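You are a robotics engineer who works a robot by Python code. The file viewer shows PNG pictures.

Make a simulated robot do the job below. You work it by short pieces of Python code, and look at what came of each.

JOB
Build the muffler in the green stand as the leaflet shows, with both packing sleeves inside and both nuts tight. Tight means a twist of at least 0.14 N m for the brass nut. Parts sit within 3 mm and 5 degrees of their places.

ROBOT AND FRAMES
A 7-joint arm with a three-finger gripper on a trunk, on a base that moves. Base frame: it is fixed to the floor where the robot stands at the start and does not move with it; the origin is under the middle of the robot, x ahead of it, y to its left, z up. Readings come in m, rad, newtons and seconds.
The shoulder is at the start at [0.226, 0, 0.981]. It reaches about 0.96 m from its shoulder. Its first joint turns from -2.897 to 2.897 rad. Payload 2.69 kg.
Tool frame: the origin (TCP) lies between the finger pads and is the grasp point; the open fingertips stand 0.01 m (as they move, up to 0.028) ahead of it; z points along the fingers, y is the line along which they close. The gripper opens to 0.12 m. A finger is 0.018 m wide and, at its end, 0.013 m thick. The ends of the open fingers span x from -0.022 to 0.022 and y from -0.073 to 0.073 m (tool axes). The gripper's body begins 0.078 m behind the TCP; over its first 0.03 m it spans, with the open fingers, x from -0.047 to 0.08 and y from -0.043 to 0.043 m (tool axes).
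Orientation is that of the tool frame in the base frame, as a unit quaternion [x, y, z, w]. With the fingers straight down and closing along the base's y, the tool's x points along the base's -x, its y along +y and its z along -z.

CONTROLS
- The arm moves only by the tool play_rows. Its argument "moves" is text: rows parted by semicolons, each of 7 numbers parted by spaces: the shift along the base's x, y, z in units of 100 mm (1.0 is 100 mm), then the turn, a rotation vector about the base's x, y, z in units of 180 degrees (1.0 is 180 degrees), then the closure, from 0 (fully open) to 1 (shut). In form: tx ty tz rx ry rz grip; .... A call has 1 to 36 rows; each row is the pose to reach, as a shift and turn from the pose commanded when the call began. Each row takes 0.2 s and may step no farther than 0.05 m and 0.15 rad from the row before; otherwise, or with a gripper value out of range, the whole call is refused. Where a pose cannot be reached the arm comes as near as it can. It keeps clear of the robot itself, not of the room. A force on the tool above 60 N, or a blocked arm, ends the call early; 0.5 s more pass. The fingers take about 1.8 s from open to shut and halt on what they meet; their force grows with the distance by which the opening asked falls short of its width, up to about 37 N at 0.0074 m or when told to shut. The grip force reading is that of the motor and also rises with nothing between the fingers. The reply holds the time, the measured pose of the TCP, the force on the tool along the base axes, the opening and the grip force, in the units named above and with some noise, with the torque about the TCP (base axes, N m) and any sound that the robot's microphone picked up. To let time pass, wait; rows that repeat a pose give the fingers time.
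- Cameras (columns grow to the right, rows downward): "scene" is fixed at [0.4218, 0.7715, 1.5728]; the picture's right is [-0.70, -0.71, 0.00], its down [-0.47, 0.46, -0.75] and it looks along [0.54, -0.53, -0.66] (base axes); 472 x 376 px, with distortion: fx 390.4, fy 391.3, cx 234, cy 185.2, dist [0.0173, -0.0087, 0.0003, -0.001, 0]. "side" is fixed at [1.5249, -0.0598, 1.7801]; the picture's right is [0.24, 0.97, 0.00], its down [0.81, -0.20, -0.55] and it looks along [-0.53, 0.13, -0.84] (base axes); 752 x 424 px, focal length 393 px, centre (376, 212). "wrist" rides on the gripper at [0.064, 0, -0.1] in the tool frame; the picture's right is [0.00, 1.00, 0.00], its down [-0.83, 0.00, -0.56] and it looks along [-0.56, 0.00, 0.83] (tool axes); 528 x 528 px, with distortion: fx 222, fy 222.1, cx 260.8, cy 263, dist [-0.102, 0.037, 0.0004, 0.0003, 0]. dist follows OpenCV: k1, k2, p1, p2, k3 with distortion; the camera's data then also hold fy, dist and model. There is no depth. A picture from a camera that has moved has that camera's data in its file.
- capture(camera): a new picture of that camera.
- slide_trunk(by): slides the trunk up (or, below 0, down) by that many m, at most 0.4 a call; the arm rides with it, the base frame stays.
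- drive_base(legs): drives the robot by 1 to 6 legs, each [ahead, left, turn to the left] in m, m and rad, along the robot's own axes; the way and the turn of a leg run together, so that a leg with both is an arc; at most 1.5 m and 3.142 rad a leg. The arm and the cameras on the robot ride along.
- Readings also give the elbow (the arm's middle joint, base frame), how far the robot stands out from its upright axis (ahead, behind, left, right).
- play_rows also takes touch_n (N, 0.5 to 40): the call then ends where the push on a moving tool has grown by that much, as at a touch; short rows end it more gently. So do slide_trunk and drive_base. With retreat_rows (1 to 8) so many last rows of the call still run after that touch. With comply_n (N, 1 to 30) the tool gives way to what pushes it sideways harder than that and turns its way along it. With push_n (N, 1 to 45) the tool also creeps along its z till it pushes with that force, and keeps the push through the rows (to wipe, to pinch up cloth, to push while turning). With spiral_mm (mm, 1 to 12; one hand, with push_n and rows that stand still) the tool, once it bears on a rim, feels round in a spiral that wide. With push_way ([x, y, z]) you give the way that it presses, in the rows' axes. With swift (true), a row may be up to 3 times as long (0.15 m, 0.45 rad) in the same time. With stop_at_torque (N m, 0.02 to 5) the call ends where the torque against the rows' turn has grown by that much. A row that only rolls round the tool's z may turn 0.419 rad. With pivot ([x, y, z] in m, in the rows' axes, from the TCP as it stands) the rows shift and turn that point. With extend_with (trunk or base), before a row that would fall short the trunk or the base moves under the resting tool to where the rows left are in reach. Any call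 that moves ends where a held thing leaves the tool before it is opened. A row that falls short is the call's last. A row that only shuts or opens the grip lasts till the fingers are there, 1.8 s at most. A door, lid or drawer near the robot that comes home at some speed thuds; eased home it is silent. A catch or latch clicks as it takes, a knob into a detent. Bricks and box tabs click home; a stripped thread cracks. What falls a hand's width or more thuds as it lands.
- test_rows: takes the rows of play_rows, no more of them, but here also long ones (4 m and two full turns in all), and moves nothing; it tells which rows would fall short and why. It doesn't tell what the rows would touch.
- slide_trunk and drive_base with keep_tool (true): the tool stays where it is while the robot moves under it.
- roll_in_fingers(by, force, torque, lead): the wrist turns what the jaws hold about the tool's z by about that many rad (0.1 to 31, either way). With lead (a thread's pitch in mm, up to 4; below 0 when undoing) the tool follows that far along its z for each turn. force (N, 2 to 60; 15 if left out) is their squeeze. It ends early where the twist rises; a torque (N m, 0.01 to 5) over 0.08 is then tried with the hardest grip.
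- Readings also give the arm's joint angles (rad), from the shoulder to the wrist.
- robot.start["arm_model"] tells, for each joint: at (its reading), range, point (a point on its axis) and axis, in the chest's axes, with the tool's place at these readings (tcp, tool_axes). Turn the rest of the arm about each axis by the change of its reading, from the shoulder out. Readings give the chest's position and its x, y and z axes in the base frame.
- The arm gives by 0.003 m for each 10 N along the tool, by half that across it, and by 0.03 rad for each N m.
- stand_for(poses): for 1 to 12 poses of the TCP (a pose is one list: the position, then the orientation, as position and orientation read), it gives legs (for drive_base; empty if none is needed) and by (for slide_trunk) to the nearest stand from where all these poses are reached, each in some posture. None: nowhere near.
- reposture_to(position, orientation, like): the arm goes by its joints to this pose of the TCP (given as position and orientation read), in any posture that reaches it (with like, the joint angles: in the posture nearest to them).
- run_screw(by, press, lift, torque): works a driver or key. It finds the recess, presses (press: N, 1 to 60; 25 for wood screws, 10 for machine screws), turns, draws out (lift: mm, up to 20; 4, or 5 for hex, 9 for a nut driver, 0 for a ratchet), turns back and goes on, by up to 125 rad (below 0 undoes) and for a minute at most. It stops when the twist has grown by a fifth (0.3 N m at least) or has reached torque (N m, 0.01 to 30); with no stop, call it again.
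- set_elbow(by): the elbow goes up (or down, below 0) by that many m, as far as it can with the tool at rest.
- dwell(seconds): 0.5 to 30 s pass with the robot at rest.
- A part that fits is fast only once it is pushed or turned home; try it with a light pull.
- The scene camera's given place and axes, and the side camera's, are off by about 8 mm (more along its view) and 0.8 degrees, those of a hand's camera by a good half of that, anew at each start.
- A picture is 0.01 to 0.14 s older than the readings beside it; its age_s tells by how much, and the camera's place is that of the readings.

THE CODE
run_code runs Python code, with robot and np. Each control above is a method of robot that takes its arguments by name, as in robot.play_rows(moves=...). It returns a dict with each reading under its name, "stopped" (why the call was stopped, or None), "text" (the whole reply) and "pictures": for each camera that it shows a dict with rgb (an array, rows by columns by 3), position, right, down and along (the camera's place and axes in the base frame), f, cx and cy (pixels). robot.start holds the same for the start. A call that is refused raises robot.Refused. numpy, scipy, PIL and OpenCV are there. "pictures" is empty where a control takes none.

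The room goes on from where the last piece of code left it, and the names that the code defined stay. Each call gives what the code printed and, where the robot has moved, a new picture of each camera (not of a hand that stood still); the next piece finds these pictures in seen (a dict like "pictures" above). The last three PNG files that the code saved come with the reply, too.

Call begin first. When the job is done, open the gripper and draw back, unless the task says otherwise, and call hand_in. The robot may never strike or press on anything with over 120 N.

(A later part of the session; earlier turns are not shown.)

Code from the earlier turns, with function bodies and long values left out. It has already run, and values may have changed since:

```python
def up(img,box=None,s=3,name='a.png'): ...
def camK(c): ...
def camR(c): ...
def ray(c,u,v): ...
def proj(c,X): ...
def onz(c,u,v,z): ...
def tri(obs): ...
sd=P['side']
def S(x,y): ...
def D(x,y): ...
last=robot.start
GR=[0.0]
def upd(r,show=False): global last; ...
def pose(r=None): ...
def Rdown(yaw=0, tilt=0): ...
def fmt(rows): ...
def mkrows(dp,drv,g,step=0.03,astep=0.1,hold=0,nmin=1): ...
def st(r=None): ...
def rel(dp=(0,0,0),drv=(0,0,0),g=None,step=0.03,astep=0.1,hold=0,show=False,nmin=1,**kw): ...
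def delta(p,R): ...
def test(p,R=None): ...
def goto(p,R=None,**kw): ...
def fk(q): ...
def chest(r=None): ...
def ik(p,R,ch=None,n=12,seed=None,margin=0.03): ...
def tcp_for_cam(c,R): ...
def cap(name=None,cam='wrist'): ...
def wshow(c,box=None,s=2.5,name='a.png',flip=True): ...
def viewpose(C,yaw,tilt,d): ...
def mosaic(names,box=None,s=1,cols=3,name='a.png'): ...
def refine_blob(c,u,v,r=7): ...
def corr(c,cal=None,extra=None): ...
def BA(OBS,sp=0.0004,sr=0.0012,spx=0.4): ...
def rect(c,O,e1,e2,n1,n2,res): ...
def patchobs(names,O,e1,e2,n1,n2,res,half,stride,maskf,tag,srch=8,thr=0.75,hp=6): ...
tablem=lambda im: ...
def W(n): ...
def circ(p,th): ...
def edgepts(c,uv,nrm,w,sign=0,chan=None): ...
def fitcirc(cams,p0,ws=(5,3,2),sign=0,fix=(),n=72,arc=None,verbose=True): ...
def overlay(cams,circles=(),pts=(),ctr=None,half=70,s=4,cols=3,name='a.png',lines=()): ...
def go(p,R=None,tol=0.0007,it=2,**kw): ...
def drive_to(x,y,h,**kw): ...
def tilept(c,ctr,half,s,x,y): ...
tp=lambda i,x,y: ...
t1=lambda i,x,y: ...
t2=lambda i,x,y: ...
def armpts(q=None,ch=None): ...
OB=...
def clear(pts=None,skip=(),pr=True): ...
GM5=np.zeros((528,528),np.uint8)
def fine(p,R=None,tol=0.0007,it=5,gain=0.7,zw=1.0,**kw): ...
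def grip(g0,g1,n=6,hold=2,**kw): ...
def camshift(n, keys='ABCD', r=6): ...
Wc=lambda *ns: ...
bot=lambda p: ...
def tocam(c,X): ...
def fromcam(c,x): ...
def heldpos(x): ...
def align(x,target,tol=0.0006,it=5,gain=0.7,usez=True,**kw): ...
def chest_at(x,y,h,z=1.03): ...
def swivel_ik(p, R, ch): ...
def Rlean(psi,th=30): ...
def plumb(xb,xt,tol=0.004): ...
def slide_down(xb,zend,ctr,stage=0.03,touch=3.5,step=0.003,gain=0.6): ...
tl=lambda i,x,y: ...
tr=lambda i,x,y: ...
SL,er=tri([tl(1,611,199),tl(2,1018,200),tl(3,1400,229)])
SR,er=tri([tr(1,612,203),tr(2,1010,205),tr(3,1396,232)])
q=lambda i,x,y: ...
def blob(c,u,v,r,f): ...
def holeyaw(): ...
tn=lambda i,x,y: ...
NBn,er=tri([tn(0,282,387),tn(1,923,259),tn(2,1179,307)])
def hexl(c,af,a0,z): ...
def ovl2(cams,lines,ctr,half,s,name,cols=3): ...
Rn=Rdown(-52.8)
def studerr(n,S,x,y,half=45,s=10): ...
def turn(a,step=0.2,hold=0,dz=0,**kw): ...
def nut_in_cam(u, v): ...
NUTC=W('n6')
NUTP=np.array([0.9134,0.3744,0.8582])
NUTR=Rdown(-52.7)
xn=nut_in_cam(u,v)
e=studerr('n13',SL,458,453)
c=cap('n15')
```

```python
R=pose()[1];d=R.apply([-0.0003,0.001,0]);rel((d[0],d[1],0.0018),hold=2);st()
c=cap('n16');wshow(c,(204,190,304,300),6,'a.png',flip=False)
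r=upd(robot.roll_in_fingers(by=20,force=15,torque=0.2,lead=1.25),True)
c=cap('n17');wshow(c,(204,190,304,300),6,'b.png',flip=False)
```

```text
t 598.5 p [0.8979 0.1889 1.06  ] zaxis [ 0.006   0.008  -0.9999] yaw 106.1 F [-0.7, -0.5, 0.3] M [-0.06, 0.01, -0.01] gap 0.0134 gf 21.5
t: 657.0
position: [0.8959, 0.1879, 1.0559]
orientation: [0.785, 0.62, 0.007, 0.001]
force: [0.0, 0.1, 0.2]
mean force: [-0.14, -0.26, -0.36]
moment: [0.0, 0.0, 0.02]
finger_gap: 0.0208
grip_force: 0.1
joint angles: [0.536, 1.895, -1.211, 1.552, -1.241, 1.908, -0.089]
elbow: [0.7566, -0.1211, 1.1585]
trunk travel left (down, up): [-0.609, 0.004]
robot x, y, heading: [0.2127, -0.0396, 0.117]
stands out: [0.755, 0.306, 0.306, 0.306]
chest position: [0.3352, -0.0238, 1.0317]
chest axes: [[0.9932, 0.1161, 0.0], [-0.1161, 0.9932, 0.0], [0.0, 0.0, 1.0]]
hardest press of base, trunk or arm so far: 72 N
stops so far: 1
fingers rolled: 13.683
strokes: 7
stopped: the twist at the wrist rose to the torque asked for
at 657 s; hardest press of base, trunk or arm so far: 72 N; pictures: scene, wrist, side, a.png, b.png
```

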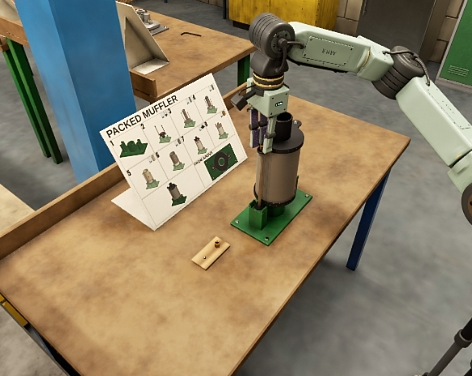

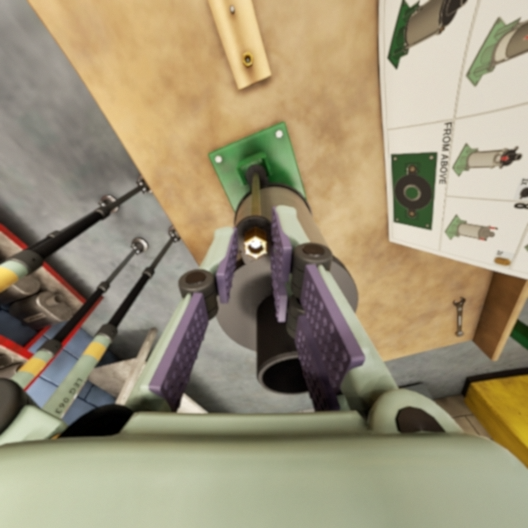

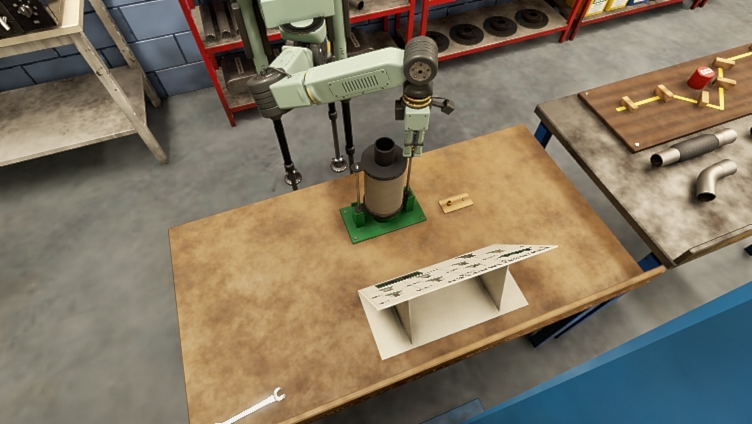

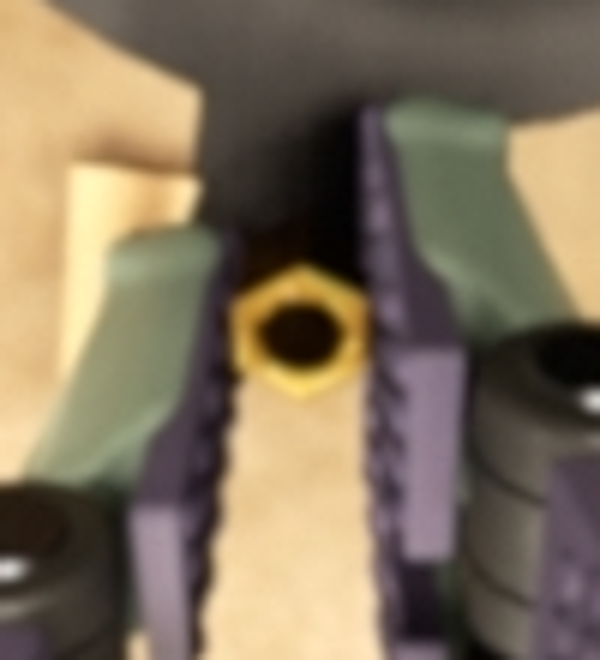

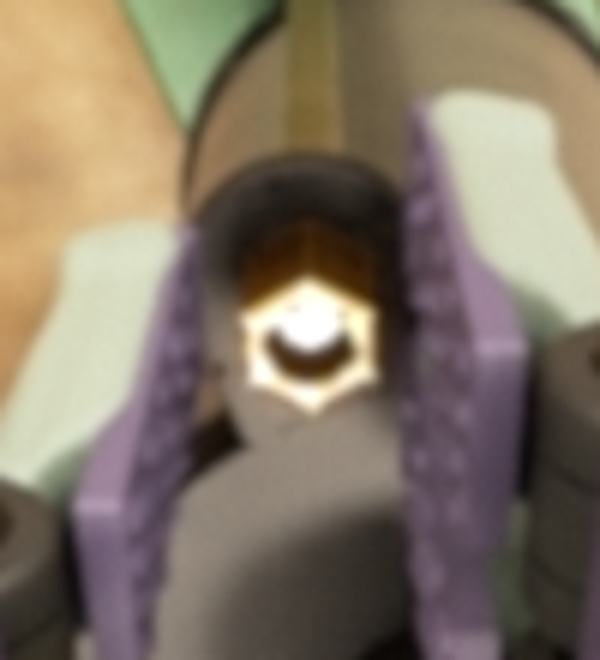

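```python
GR[0]=0.826
r=rel((0,0,0.03),step=0.005,touch_n=3);st()
print('grey table corner',onz(sd,535,108,0.77))
goto([0.95,0.30,1.115],Rdown(-76),g=0.78);goto([1.0,0.20,1.12],Rdown(-60));st();clear()
drive_to(0.21,0.46,-0.2);st();clear();print(last['joint angles'])
test([0.92,0.40,1.0],Rdown(-52.8));test([*NBn[:2],0.80],Rdown(-52.8))
```

```text
t 658.6 p [0.8974 0.1876 1.0873] zaxis [ 0.0094  0.0074 -0.9999] yaw -103.4 F [0.3, 0.1, 0.1] M [-0.02, -0.01, 0.02] gap 0.0208 gf 0.0
grey table corner [0.5768 0.7821 0.77  ]
t 661.4 p [1.     0.2015 1.1179] zaxis [-0.0035  0.002  -1.    ] yaw -60.2 F [-0.5, 0.4, -0.9] M [0.0, -0.02, 0.01] gap 0.0258 gf 0.0
  elbow [ 0.7595 -0.0151  1.1901] axis distance [('fore-pipe', np.float64(0.173)), ('upper-pipe', np.float64(0.201))]
base [0.2082, 0.465, -0.198] [0.863, 0.306, 0.306, 0.306]
t 665.7 p [1.0315 0.4492 1.1193] zaxis [-0.0025 -0.0031 -1.    ] yaw -78.1 F [0.4, -0.6, -0.2] M [0.01, -0.02, 0.0] gap 0.0258 gf 0.0
  elbow [0.7371 0.3185 1.1918] axis distance [('fore-rodL', np.float64(0.251)), ('upper-rodL', np.float64(0.251))]
[0.223, 2.011, -1.342, 0.85, -1.367, 2.023, -1.251]
every row is in reach
every row is in reach
at 666 s; hardest press of base, trunk or arm so far: 72 N; pictures: scene, wrist, side
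```

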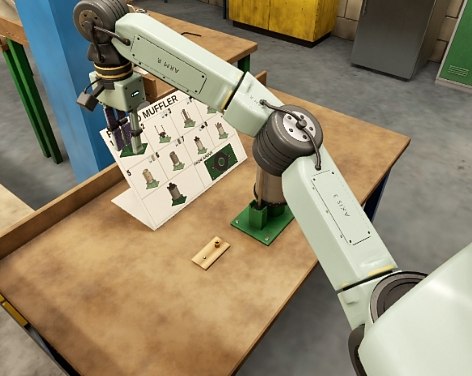

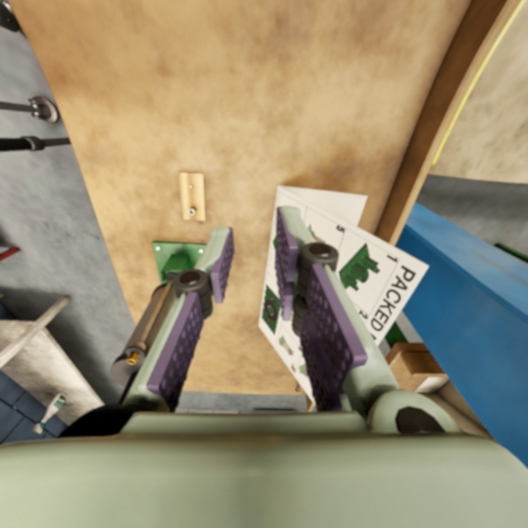

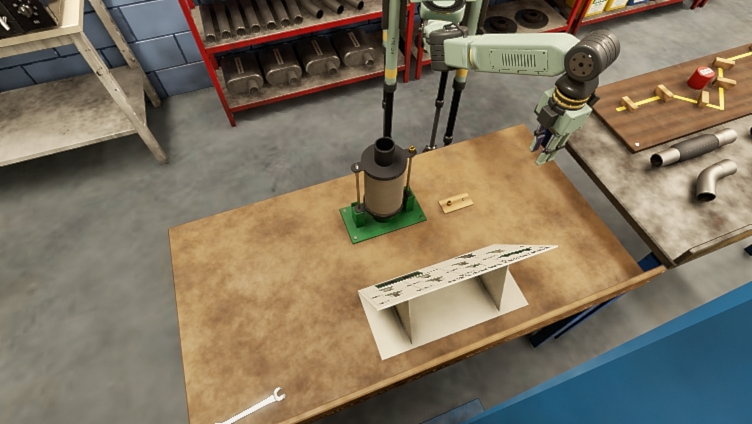

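```python
OB['rodL']=(*SL[:2],0.012,1.04)
goto([0.93,0.38,0.97],Rn);st();clear()
goto([0.925,0.35,0.89],Rn);st();clear()
upd(robot.set_elbow(by=0.08));clear();print(last['joint angles'])
goto([*NBn[:2],0.825],Rn,step=0.012,hold=2);st();clear()
c=cap('p0');c['gm']=GM5
ovl2(Wc('p0'),hexl(NBn,0.013,97.2,NBn[2])+hexl(NBn,0.013,97.2,NBn[2]-0.012),NBn,45,10,'a.png')
```

```text
t 667.5 p [0.9301 0.382  0.9672] zaxis [ 0.0027 -0.0036 -1.    ] yaw -52.8 F [0.3, -0.3, 0.2] M [-0.01, -0.01, 0.02] gap 0.0258 gf 0.0
  elbow [0.6568 0.1558 1.1356] axis distance [('fore-rodL', np.float64(0.177)), ('fore-pipe', np.float64(0.185))]
t 668.6 p [0.9265 0.3482 0.891 ] zaxis [ 0.0009  0.0107 -0.9999] yaw -53.0 F [0.1, -0.2, -0.1] M [-0.02, 0.04, 0.02] gap 0.0258 gf 0.1
  elbow [0.6391 0.1293 1.0936] axis distance [('fore-rodL', np.float64(0.123)), ('fore-muff', np.float64(0.138))]
  elbow [0.6274 0.1477 1.1682] axis distance [('fore-rodL', np.float64(0.143)), ('fore-muff', np.float64(0.164))]
[0.848, 1.97, -1.656, 1.765, -1.182, 1.414, -1.545]
t 671.5 p [0.92   0.3237 0.827 ] zaxis [ 0.  0. -1.] yaw -52.3 F [0.1, -0.2, 0.3] M [0.0, 0.02, 0.0] gap 0.0258 gf 0.0
  elbow [0.6226 0.1265 1.1264] axis distance [('fore-rodL', np.float64(0.097)), ('fore-muff', np.float64(0.118))]
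at 672 s; hardest press of base, trunk or arm so far: 72 N; pictures: scene, wrist, side, a.png
```

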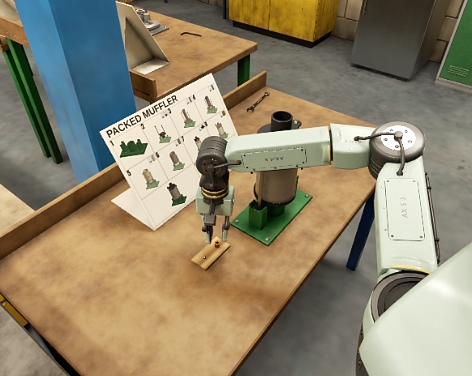

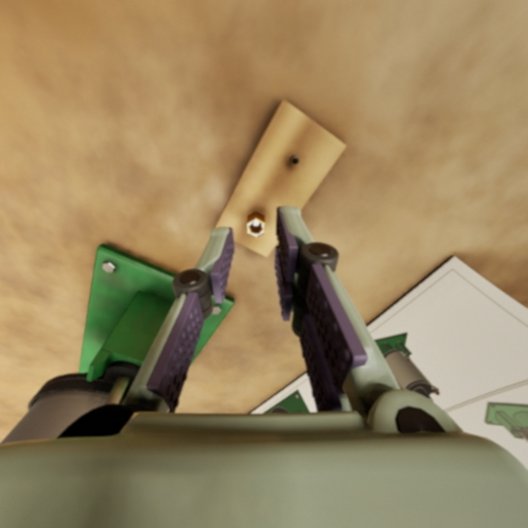

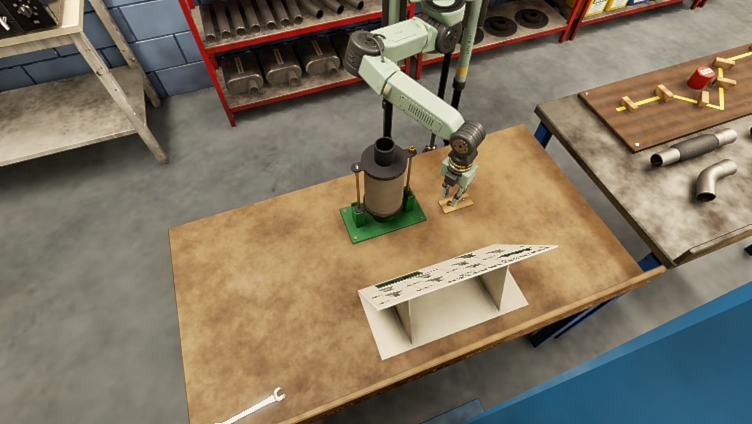

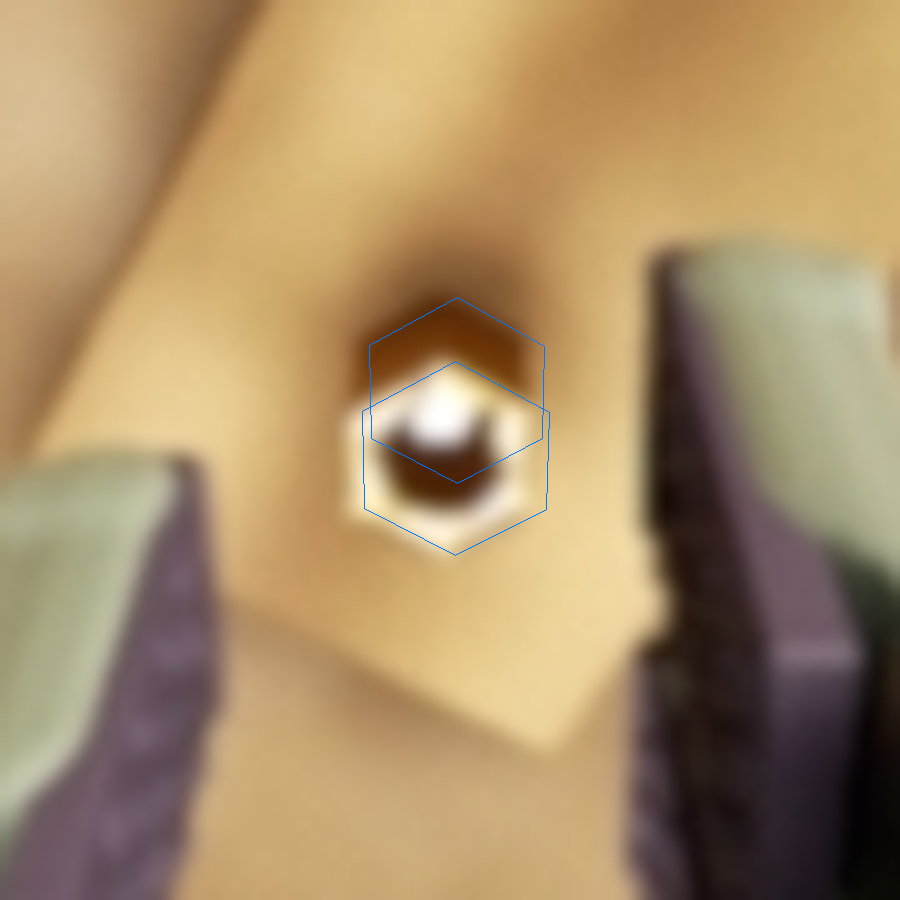

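```python
upd(robot.set_elbow(by=0.06));clear()
c=W('p0');_,u,v=tilept(c,NBn,45,10,441,461);X=onz(c,u,v,NBn[2])
xt0=tocam(NUTC,NUTP+NUTR.apply([0,0.0005,0.0163]));e=X-fromcam(c,xt0);print(e)
r=rel(e,step=0.003,touch_n=2);st();clear()
c=cap('p1');wshow(c,(214,200,294,290),10,'a.png',flip=False);print(fromcam(W('p1'),xt0),proj(W('p1'),fromcam(W('p1'),xt0)))
```

```text
elbow [0.6232 0.1547 1.1849] axis distance [('fore-rodL', np.float64(0.108)), ('fore-muff', np.float64(0.133))]
[ 0.0021 -0.0021 -0.0293]
t 675.0 p [0.9218 0.3215 0.7989] zaxis [ 0.  0. -1.] yaw -52.3 F [-0.3, -0.4, -0.1] M [0.0, 0.02, -0.03] gap 0.0258 gf 0.1
  elbow [0.6293 0.1365 1.14  ] axis distance [('fore-rodL', np.float64(0.09)), ('fore-muff', np.float64(0.112))]
[0.9212 0.3228 0.782 ] [[254.2159 244.3875]]
at 675 s; hardest press of base, trunk or arm so far: 72 N; pictures: scene, wrist, side, a.png
```

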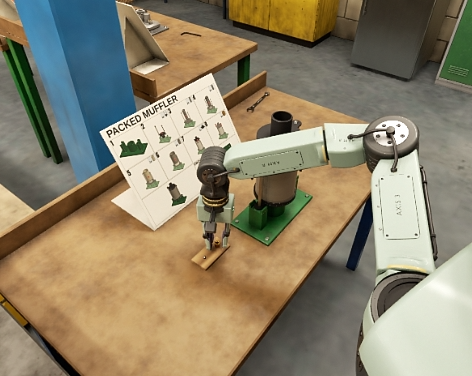

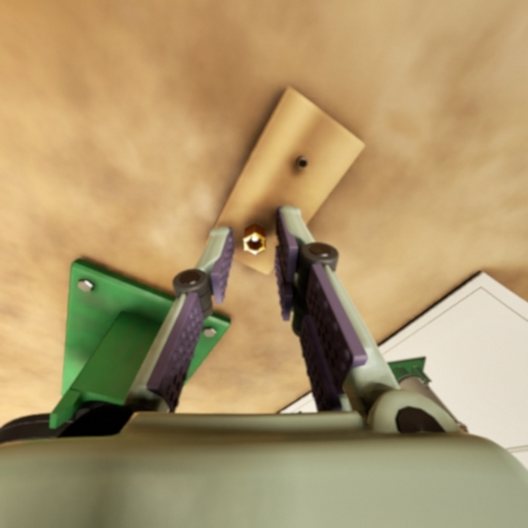

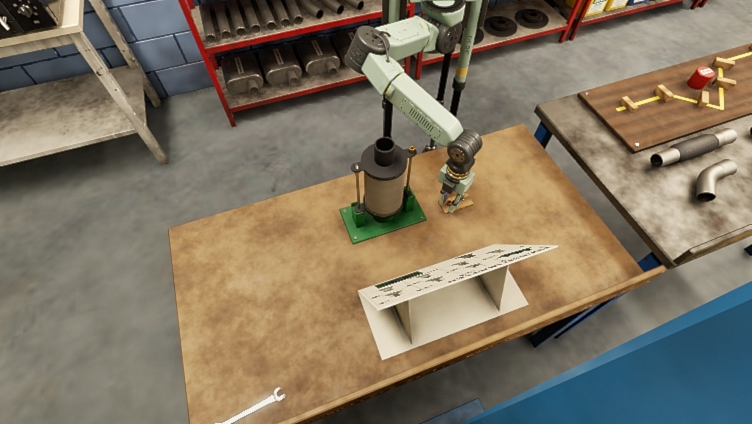

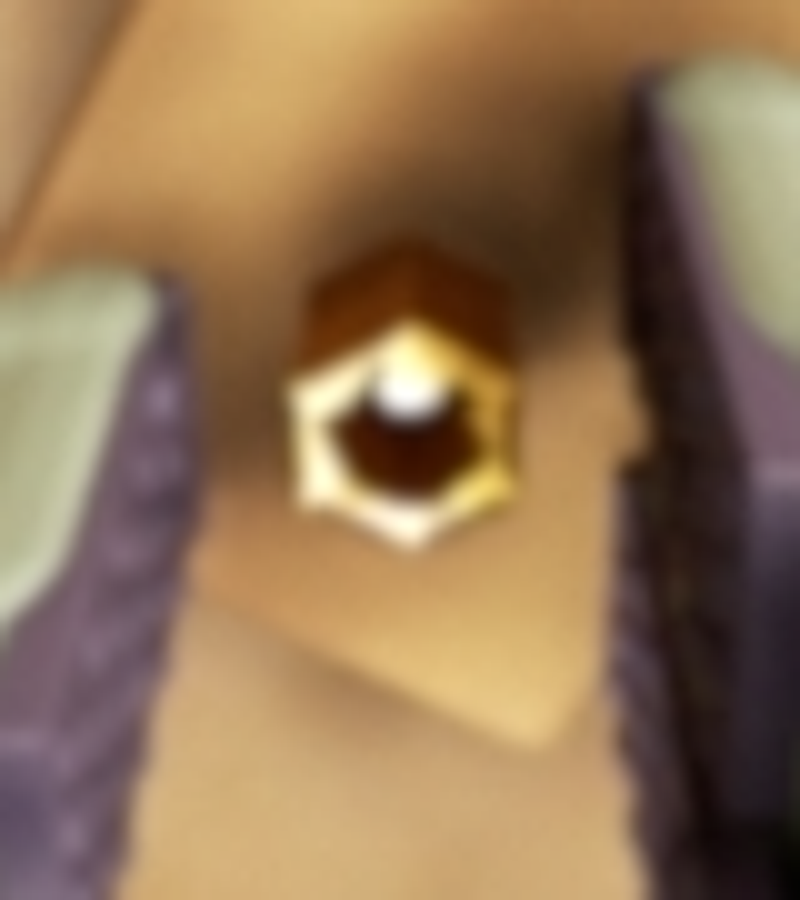

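```python
d=Rn.apply([0.0007,0,0]);rel((d[0],d[1],0),hold=1)
grip(0.78,0.865,n=2,hold=1);grip(0.865,0.94,n=1,hold=3)
rel((0,0,0.02),step=0.003,hold=1);st()
goto([0.925,0.35,0.89],Rn,step=0.02);clear()
c=cap('p2');wshow(c,(214,200,294,290),10,'a.png',flip=False)
goto([0.96,0.42,1.02],Rn);goto([1.02,0.44,1.115],Rdown(-40));st();clear()
```

```text
t 676.7 p [0.9211 0.3206 0.7987] zaxis [-0.0018 -0.0036 -1.    ] yaw -52.6 F [-0.1, -0.4, 0.5] M [0.0, 0.0, 0.01] gap 0.0157 gf 0.1
t 678.1 p [0.9211 0.3205 0.7986] zaxis [-0.0018 -0.0036 -1.    ] yaw -52.6 F [0.5, -0.3, 0.4] M [-0.01, -0.02, -0.01] gap 0.0133 gf 21.9
t 679.8 p [0.9201 0.3196 0.8166] zaxis [-0.0027 -0.0009 -1.    ] yaw -52.6 F [0.4, -0.4, 0.4] M [-0.03, -0.01, 0.05] gap 0.0133 gf 21.8
  elbow [0.6335 0.1401 1.1434] axis distance [('fore-rodL', np.float64(0.139)), ('fore-muff', np.float64(0.158))]
t 683.9 p [1.0176 0.4375 1.1137] zaxis [ 0.0026  0.0012 -1.    ] yaw -40.0 F [0.1, -0.2, -0.3] M [-0.01, -0.04, 0.02] gap 0.0133 gf 21.5
  elbow [0.7196 0.2908 1.2075] axis distance [('fore-rodL', np.float64(0.254)), ('upper-rodL', np.float64(0.256))]
at 684 s; hardest press of base, trunk or arm so far: 72 N; pictures: scene, wrist, side, a.png
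```

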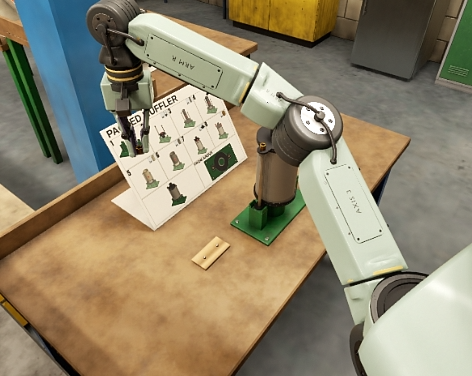

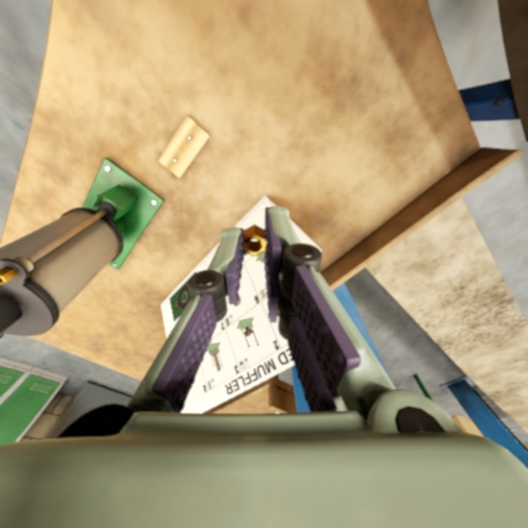

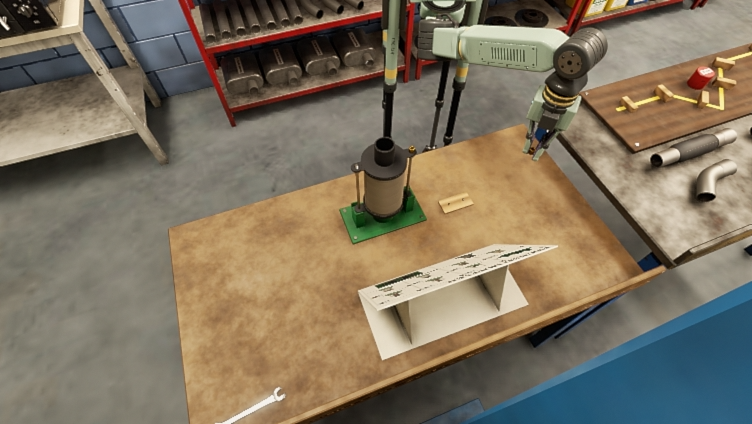

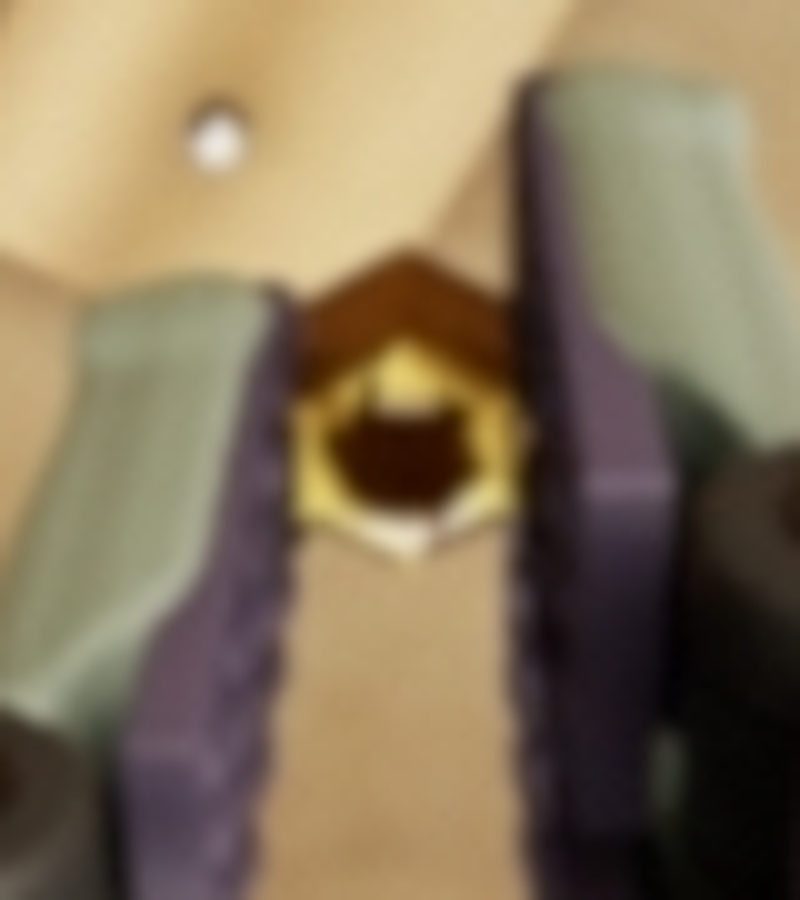

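```python
drive_to(0.23,-0.19,0.12);st();clear()
goto([0.99,0.02,1.10],Rdown(35),step=0.02);st();clear()
goto([*SR[:2],1.088],Rdown(35),step=0.012,hold=2);st();clear();print(last['joint angles'])
c=cap('p3');c=W('p3')
overlay([c],[np.array([*SR,0.0035])],ctr=SR,half=45,s=10)
```

```text
base [0.2327, -0.1968, 0.132] [0.85, 0.306, 0.306, 0.306]
t 689.3 p [1.0084 0.0435 1.1156] zaxis [ 0.0047  0.0032 -1.    ] yaw -21.2 F [0.2, 0.5, 0.5] M [0.02, 0.02, 0.02] gap 0.0133 gf 21.5
  elbow [ 0.7722 -0.1934  1.2074] axis distance [('fore-pipe', np.float64(0.254)), ('fore-rodR', np.float64(0.267))]
t 691.6 p [0.9898 0.0203 1.0984] zaxis [-0.0031  0.0032 -1.    ] yaw 34.9 F [-1.0, -0.3, 0.1] M [-0.04, -0.01, 0.0] gap 0.0133 gf 21.5
  elbow [ 0.7768 -0.2351  1.1872] axis distance [('fore-pipe', np.float64(0.256)), ('fore-rodR', np.float64(0.267))]
t 693.4 p [0.9165 0.0411 1.0892] zaxis [ 0.0044 -0.0007 -1.    ] yaw 34.8 F [-0.9, 0.0, -1.0] M [0.0, -0.03, -0.02] gap 0.0133 gf 21.3
  elbow [ 0.7696 -0.2607  1.1881] axis distance [('fore-pipe', np.float64(0.241)), ('fore-rodR', np.float64(0.264))]
[0.529, 1.991, -1.236, 1.464, -1.166, 1.922, -2.539]
at 693 s; hardest press of base, trunk or arm so far: 72 N; pictures: scene, wrist, side, a.png
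```

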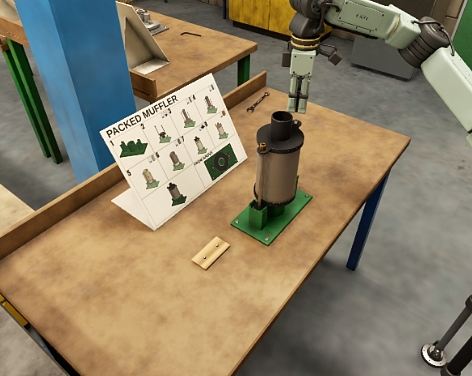

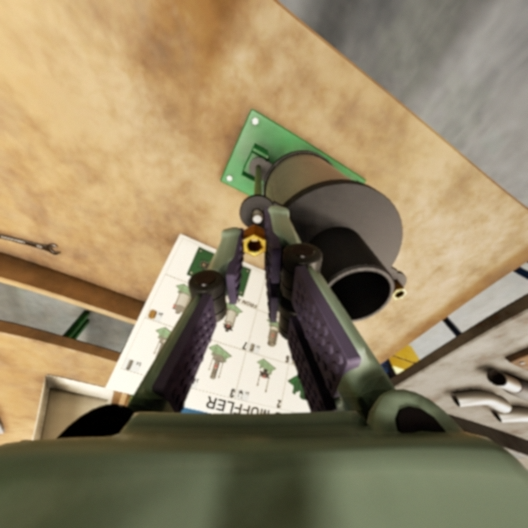

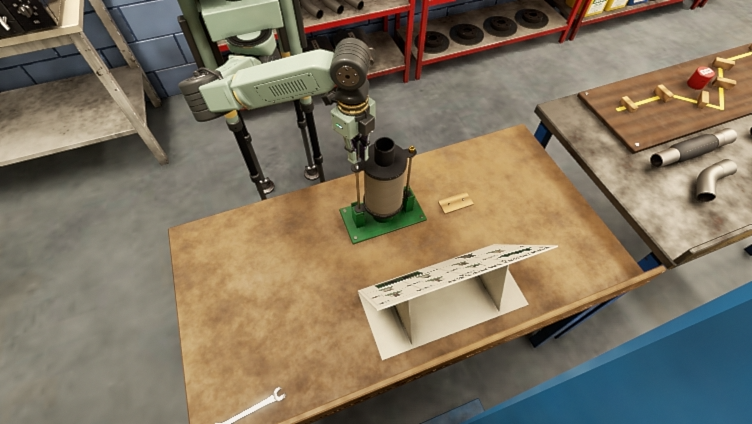

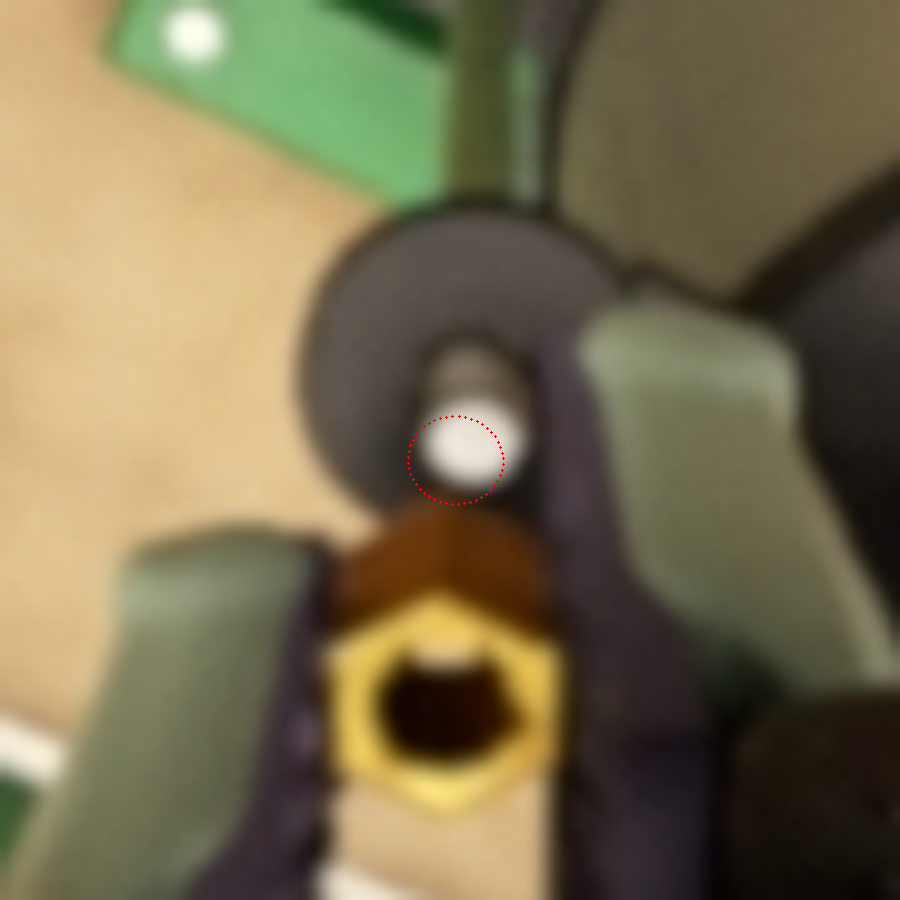

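```python
_,u,v=tilept(W('p3'),SR,45,10,445,702);print(u,v)
xn=nut_in_cam(u,v)
e=studerr('p3',SR,473,444)
rel((e[0],e[1],-0.004),step=0.003,hold=2);st()
c=cap('p4');c=W('p4');print(fromcam(c,xn))
overlay([c],[np.array([*SR,0.0035])],ctr=SR,half=45,s=10)
```

```text
254.0 244.7
nut in tool [0.0002 0.0004 0.0156]
stud [0.9151 0.0416 1.0348] err [-0.0003  0.0014 -0.0273]
t 694.3 p [0.9176 0.0428 1.0837] zaxis [ 0.0031 -0.0032 -1.    ] yaw 34.8 F [-0.7, 0.2, -0.4] M [-0.01, -0.02, 0.01] gap 0.0133 gf 21.7
[0.915  0.0417 1.0562]
at 694 s; hardest press of base, trunk or arm so far: 72 N; pictures: scene, wrist, side, a.png
```

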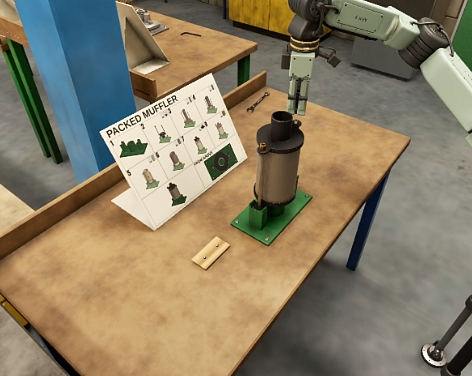

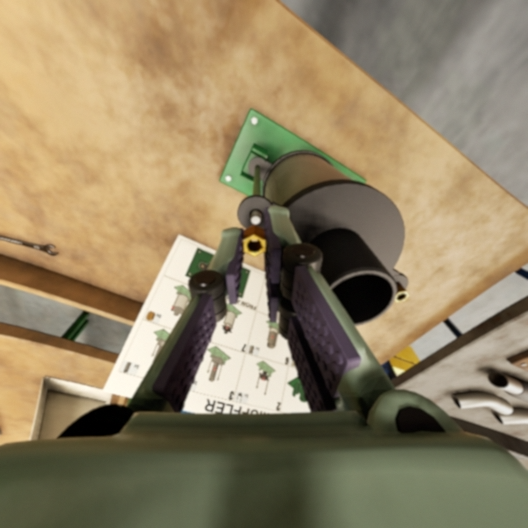

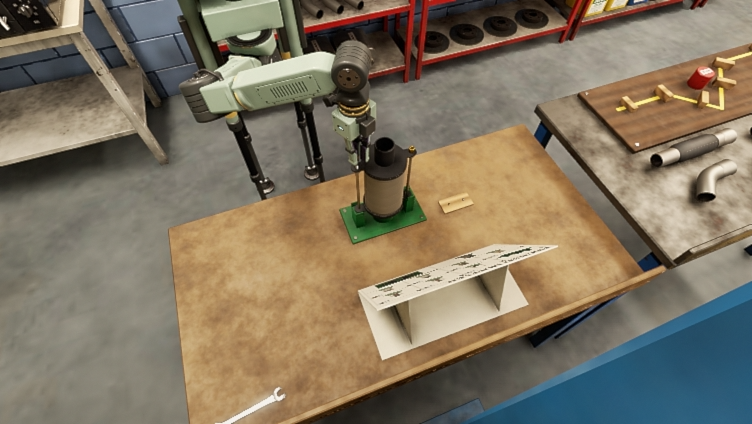

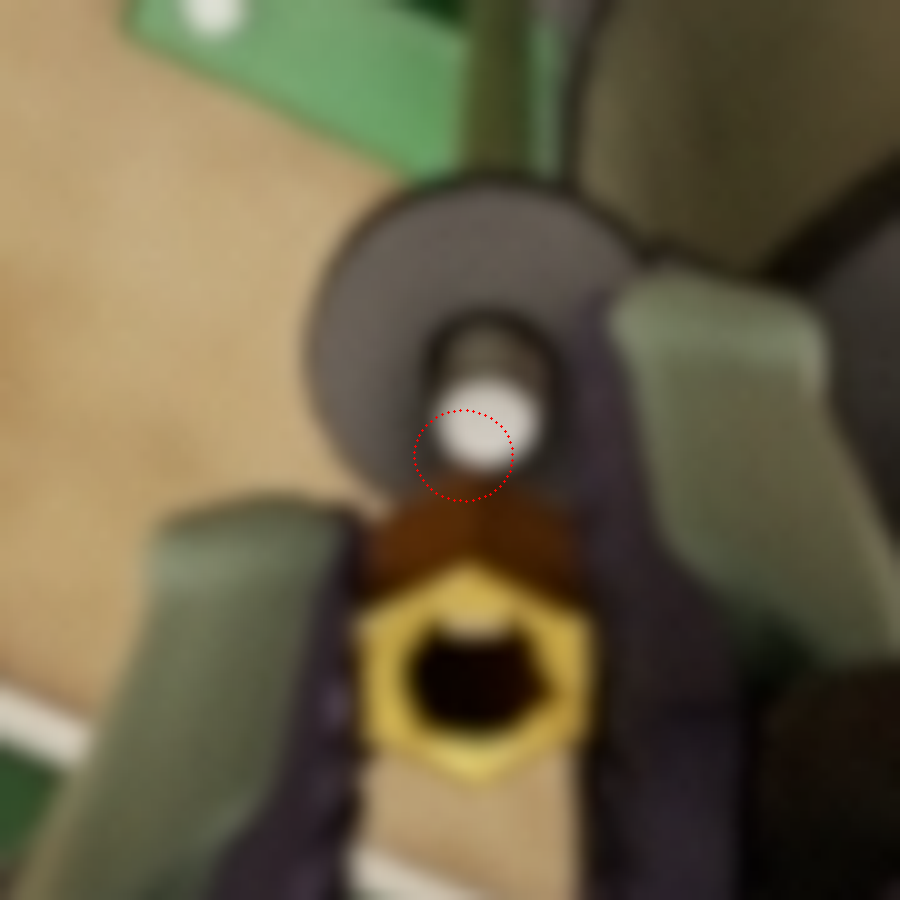

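```python
e=studerr('p4',SR,486,425)
r=rel((0.6*e[0],0.6*e[1],-0.027),step=0.0015,touch_n=2.5);st();print(heldpos(xn))
r=upd(robot.play_rows(moves=fmt([[0]*6+[GR[0]]]*5),push_n=4));st()
ok=True
for i in range(3):
    r=turn(1.7,step=0.17,push_n=4,stop_at_torque=0.12);st();print(last['joint angles'],heldpos(xn))
    if r['stopped'] or 'leant' in r['text'].split('hardest')[0]: print(r['text']);ok=False;break
c=cap('p5');wshow(c,(214,200,294,290),7,'a.png',flip=False)
if ok:
    r=rel((0,0,0.005),step=0.0005,touch_n=7);st()
    upd(robot.dwell(seconds=0.6));print(last['mean force'],last['position'])
    c=cap('p6');wshow(c,(214,200,294,290),7,'b.png',flip=False)
```

```text
stud [0.914  0.0413 1.0348] err [-0.001  -0.0005 -0.0214]
STOPPED: stopped in row 17: the force on the tool changed by as much as was asked; the commanded pose now lies on the row's line, as far along as the tool got
t 698.3 p [0.9164 0.0417 1.0617] zaxis [ 0.0031 -0.0032 -1.    ] yaw 34.8 F [-0.9, -0.1, -0.5] M [-0.01, -0.02, 0.01] gap 0.0133 gf 21.9
[0.9155 0.0419 1.034 ]
t 699.5 p [0.9163 0.0417 1.0617] zaxis [ 0.0044 -0.0007 -1.    ] yaw 34.8 F [1.4, -0.4, 4.8] M [0.0, -0.01, 0.03] gap 0.0133 gf 21.5
t 702.0 p [0.9169 0.0394 1.0613] zaxis [-0.0041 -0.0069 -1.    ] yaw -62.2 F [-2.0, -5.1, 5.4] M [-0.12, 0.14, 0.05] gap 0.0133 gf 21.8
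[0.593, 2.135, -1.435, 1.522, -1.007, 1.721, -0.913] [0.9159 0.0407 1.0339]
t 704.4 p [0.9158 0.0409 1.0611] zaxis [-0.0052 -0.005  -1.    ] yaw -159.9 F [-1.1, -4.2, 2.9] M [-0.01, 0.01, 0.04] gap 0.0133 gf 21.5
[0.599, 2.182, -1.48, 1.522, -0.96, 1.679, 0.766] [0.9194 0.0418 1.0324]
t 706.8 p [0.9149 0.0433 1.0605] zaxis [ 0.0059 -0.0022 -1.    ] yaw 102.9 F [-1.5, 2.3, 4.0] M [-0.02, 0.07, 0.03] gap 0.0133 gf 21.2
[0.599, 2.182, -1.478, 1.529, -0.963, 1.669, 2.471] [0.9159 0.0416 1.0325]
STOPPED: stopped in row 10: the force on the tool changed by as much as was asked; the commanded pose now lies on the row's line, as far along as the tool got
t 709.3 p [0.9153 0.0432 1.0606] zaxis [-0.0003  0.0028 -1.    ] yaw 102.8 F [-1.3, 3.1, -0.1] M [0.07, -0.01, -0.03] gap 0.0133 gf 21.2
[-2.17, 3.17, -0.25] [0.9169, 0.0442, 1.0609]
at 710 s; hardest press of base, trunk or arm so far: 72 N; pictures: scene, wrist, side, a.png, b.png
```

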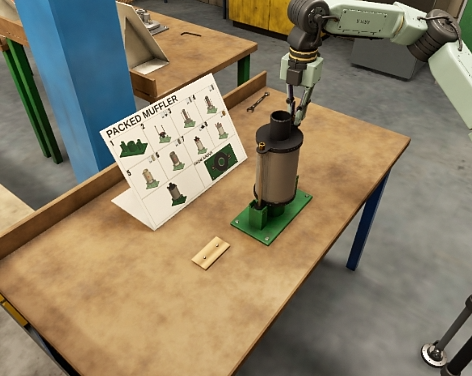

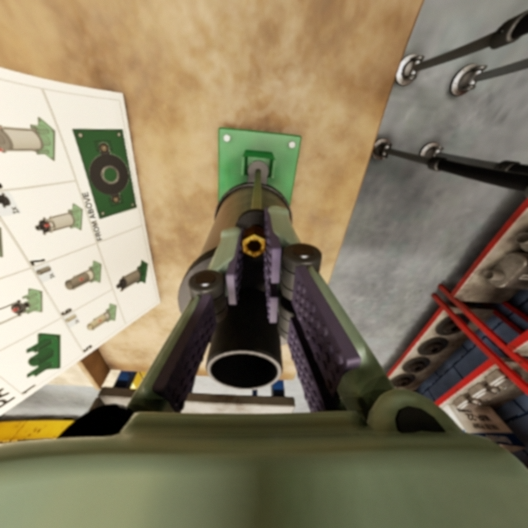

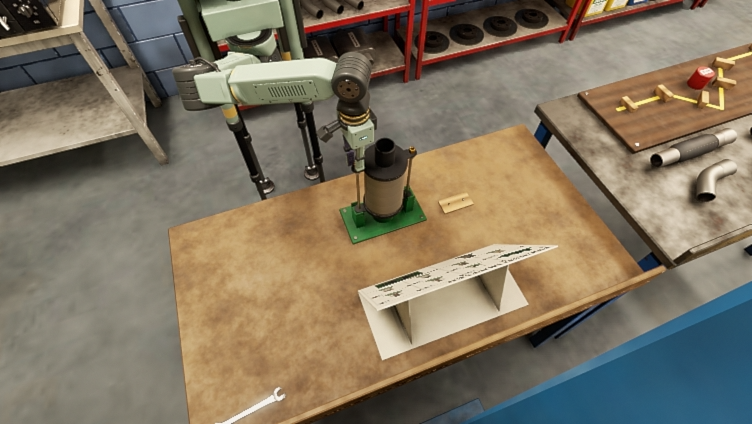

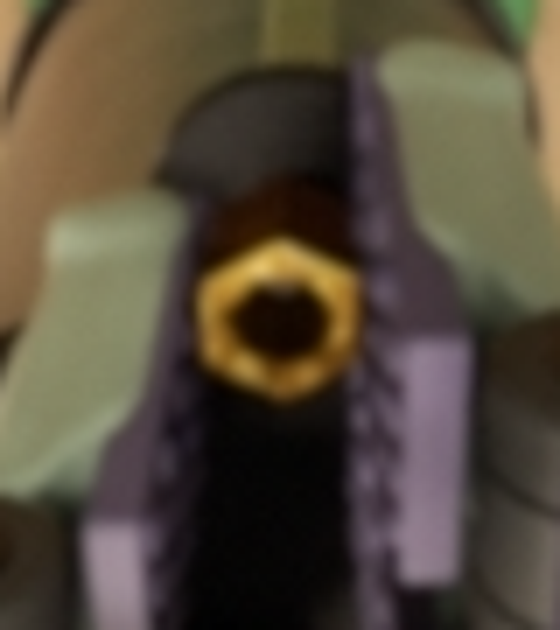

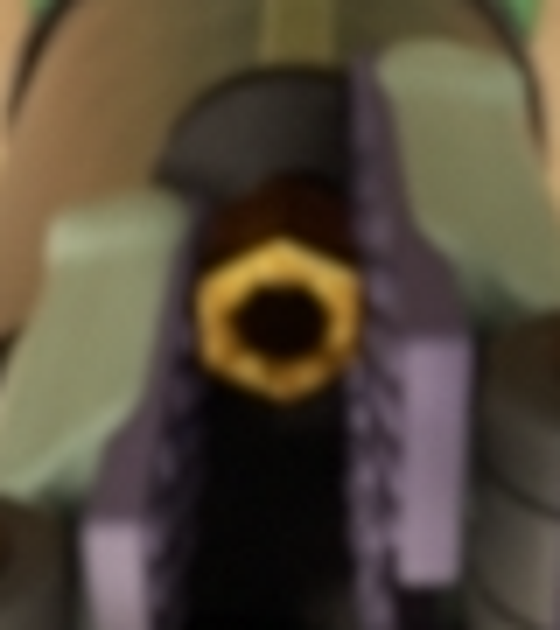

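```python
rel((-0.0006,0.0002,0),hold=1)
r=upd(robot.roll_in_fingers(by=12.5,force=15,torque=0.2,lead=1.25));st();print(r['text'].split('stops so far')[-1])
GR[0]=0.826
rel((0,0,0.0013),hold=2);st()
c=cap('p7');wshow(c,(204,190,304,300),6,'a.png',flip=False)
r=upd(robot.roll_in_fingers(by=22,force=15,torque=0.2,lead=1.25),True)
c=cap('p8');wshow(c,(204,190,304,300),6,'b.png',flip=False)
```

```text
t 754.2 p [0.9159 0.0417 1.0574] zaxis [ 0.0044 -0.0108 -0.9999] yaw 106.4 F [0.7, 0.5, -0.6] M [0.0, -0.02, 0.02] gap 0.0207 gf 0.1
: 1
fingers rolled: 12.497
strokes: 5
t 754.9 p [0.9154 0.0407 1.0585] zaxis [ 0.0044 -0.0108 -0.9999] yaw 106.5 F [-0.5, -0.2, 0.3] M [0.05, -0.01, 0.01] gap 0.0207 gf 0.1
t: 815.0
position: [0.9142, 0.0416, 1.0556]
orientation: [0.8, 0.6, 0.0, 0.002]
force: [0.0, -0.3, 0.3]
mean force: [0.03, -0.09, -0.13]
moment: [-0.03, -0.01, -0.01]
finger_gap: 0.0186
grip_force: 0.2
joint angles: [0.536, 1.899, -1.216, 1.548, -1.234, 1.918, -0.023]
elbow: [0.7799, -0.2697, 1.1602]
trunk travel left (down, up): [-0.607, 0.006]
robot x, y, heading: [0.2327, -0.1966, 0.132]
stands out: [0.754, 0.306, 0.306, 0.306]
chest position: [0.3584, -0.1779, 1.0307]
chest axes: [[0.9912, 0.132, 0.0], [-0.132, 0.9912, 0.0], [0.0, 0.0, 1.0]]
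hardest press of base, trunk or arm so far: 72 N
stops so far: 1
fingers rolled: 13.683
strokes: 7
stopped: the twist at the wrist rose to the torque asked for
at 815 s; hardest press of base, trunk or arm so far: 72 N; pictures: scene, wrist, side, a.png, b.png
```

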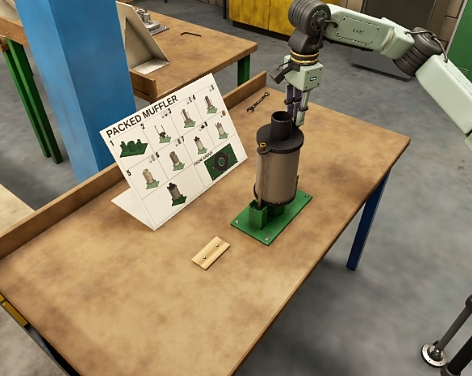

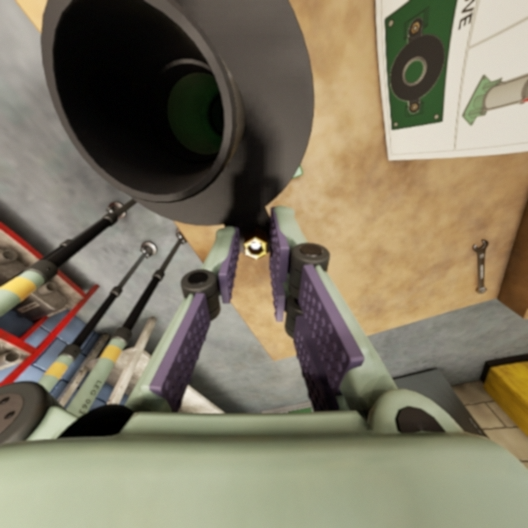

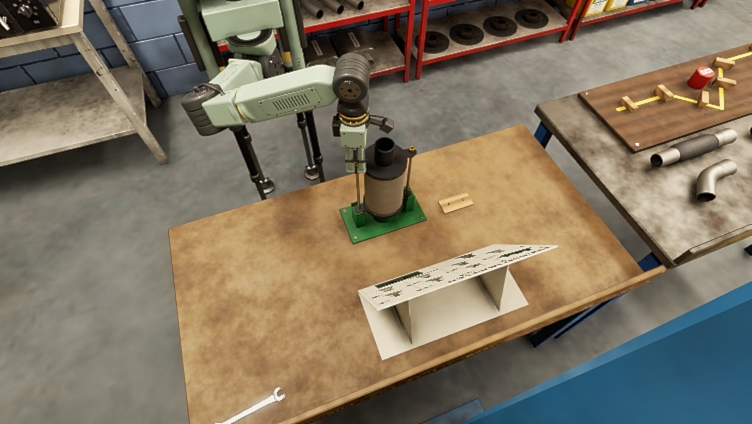

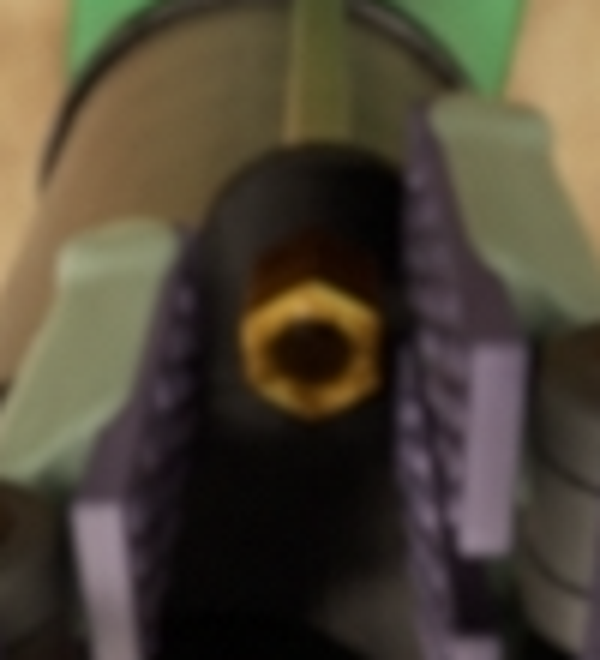

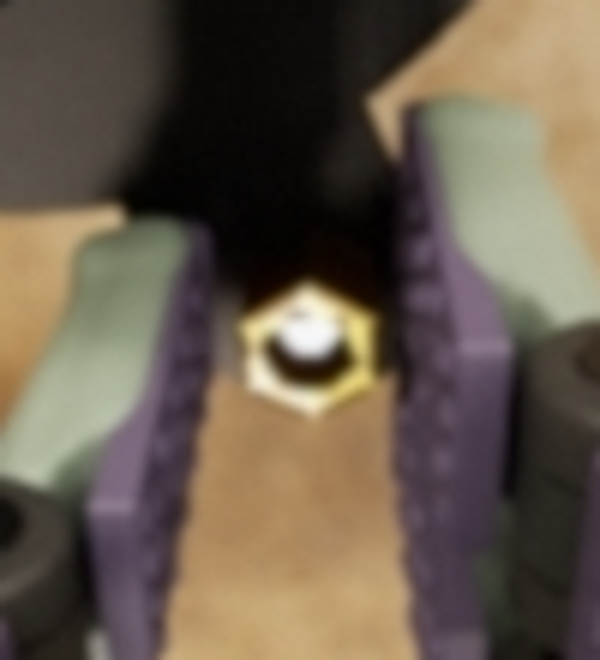

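```python
def meanM(n=5):
    M=[];F=[]
    for i in range(n):
        upd(robot.dwell(seconds=0.5));M.append(last['moment']);F.append(last['force'])
    return np.mean(M,0),np.mean(F,0)
def proof(limit=0.16,nmax=10):
    M0,_=meanM(6);print('free',M0)
    grip(GR[0],1.0,n=1,hold=3);a=0
    for i in range(nmax):
        M,F=meanM(5);print('  turned %.3f j7 %.3f twist %.3f'%(a,last['joint angles'][6],M[2]-M0[2]),F)
        if M[2]-M0[2]>limit: break
        turn(0.008,hold=2);a+=0.008
    grip(0.826,0.826,n=1,hold=2)
GR[0]=0.84
proof()
c=cap('p9');wshow(c,(204,190,304,300),6,'b.png',flip=False)
```

```text
free [0.     0.0017 0.005 ]
t 819.4 p [0.9143 0.0415 1.0554] zaxis [ 0.0012 -0.0016 -1.    ] yaw -106.3 F [-0.5, -0.5, 0.8] M [-0.02, -0.02, -0.01] gap 0.0121 gf 37.1
  turned 0.000 j7 -0.021 twist 0.001 [ 0.1  -0.44  0.08]
  turned 0.008 j7 -0.014 twist 0.045 [ 0.24 -0.12  0.52]
  turned 0.016 j7 -0.009 twist 0.051 [-0.06 -0.06  0.  ]
  turned 0.024 j7 -0.002 twist 0.053 [0.44 0.56 0.18]
  turned 0.032 j7 0.010 twist 0.037 [ 1.26  2.72 -2.5 ]
  turned 0.040 j7 0.017 twist 0.051 [ 0.86  2.44 -2.22]
  turned 0.048 j7 0.023 twist 0.069 [ 0.16  0.26 -2.42]
  turned 0.056 j7 0.030 twist 0.073 [ 1.42  2.46 -0.06]
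  turned 0.064 j7 0.035 twist 0.057 [1.06 0.56 0.5 ]
  turned 0.072 j7 0.051 twist 0.053 [0.2  0.22 0.34]
t 853.7 p [0.9132 0.0405 1.055 ] zaxis [ 0.0034 -0.0049 -1.    ] yaw -110.9 F [0.2, -0.1, -0.2] M [0.02, -0.03, -0.02] gap 0.0208 gf 0.1
at 854 s; hardest press of base, trunk or arm so far: 72 N; pictures: scene, wrist, side, b.png
```

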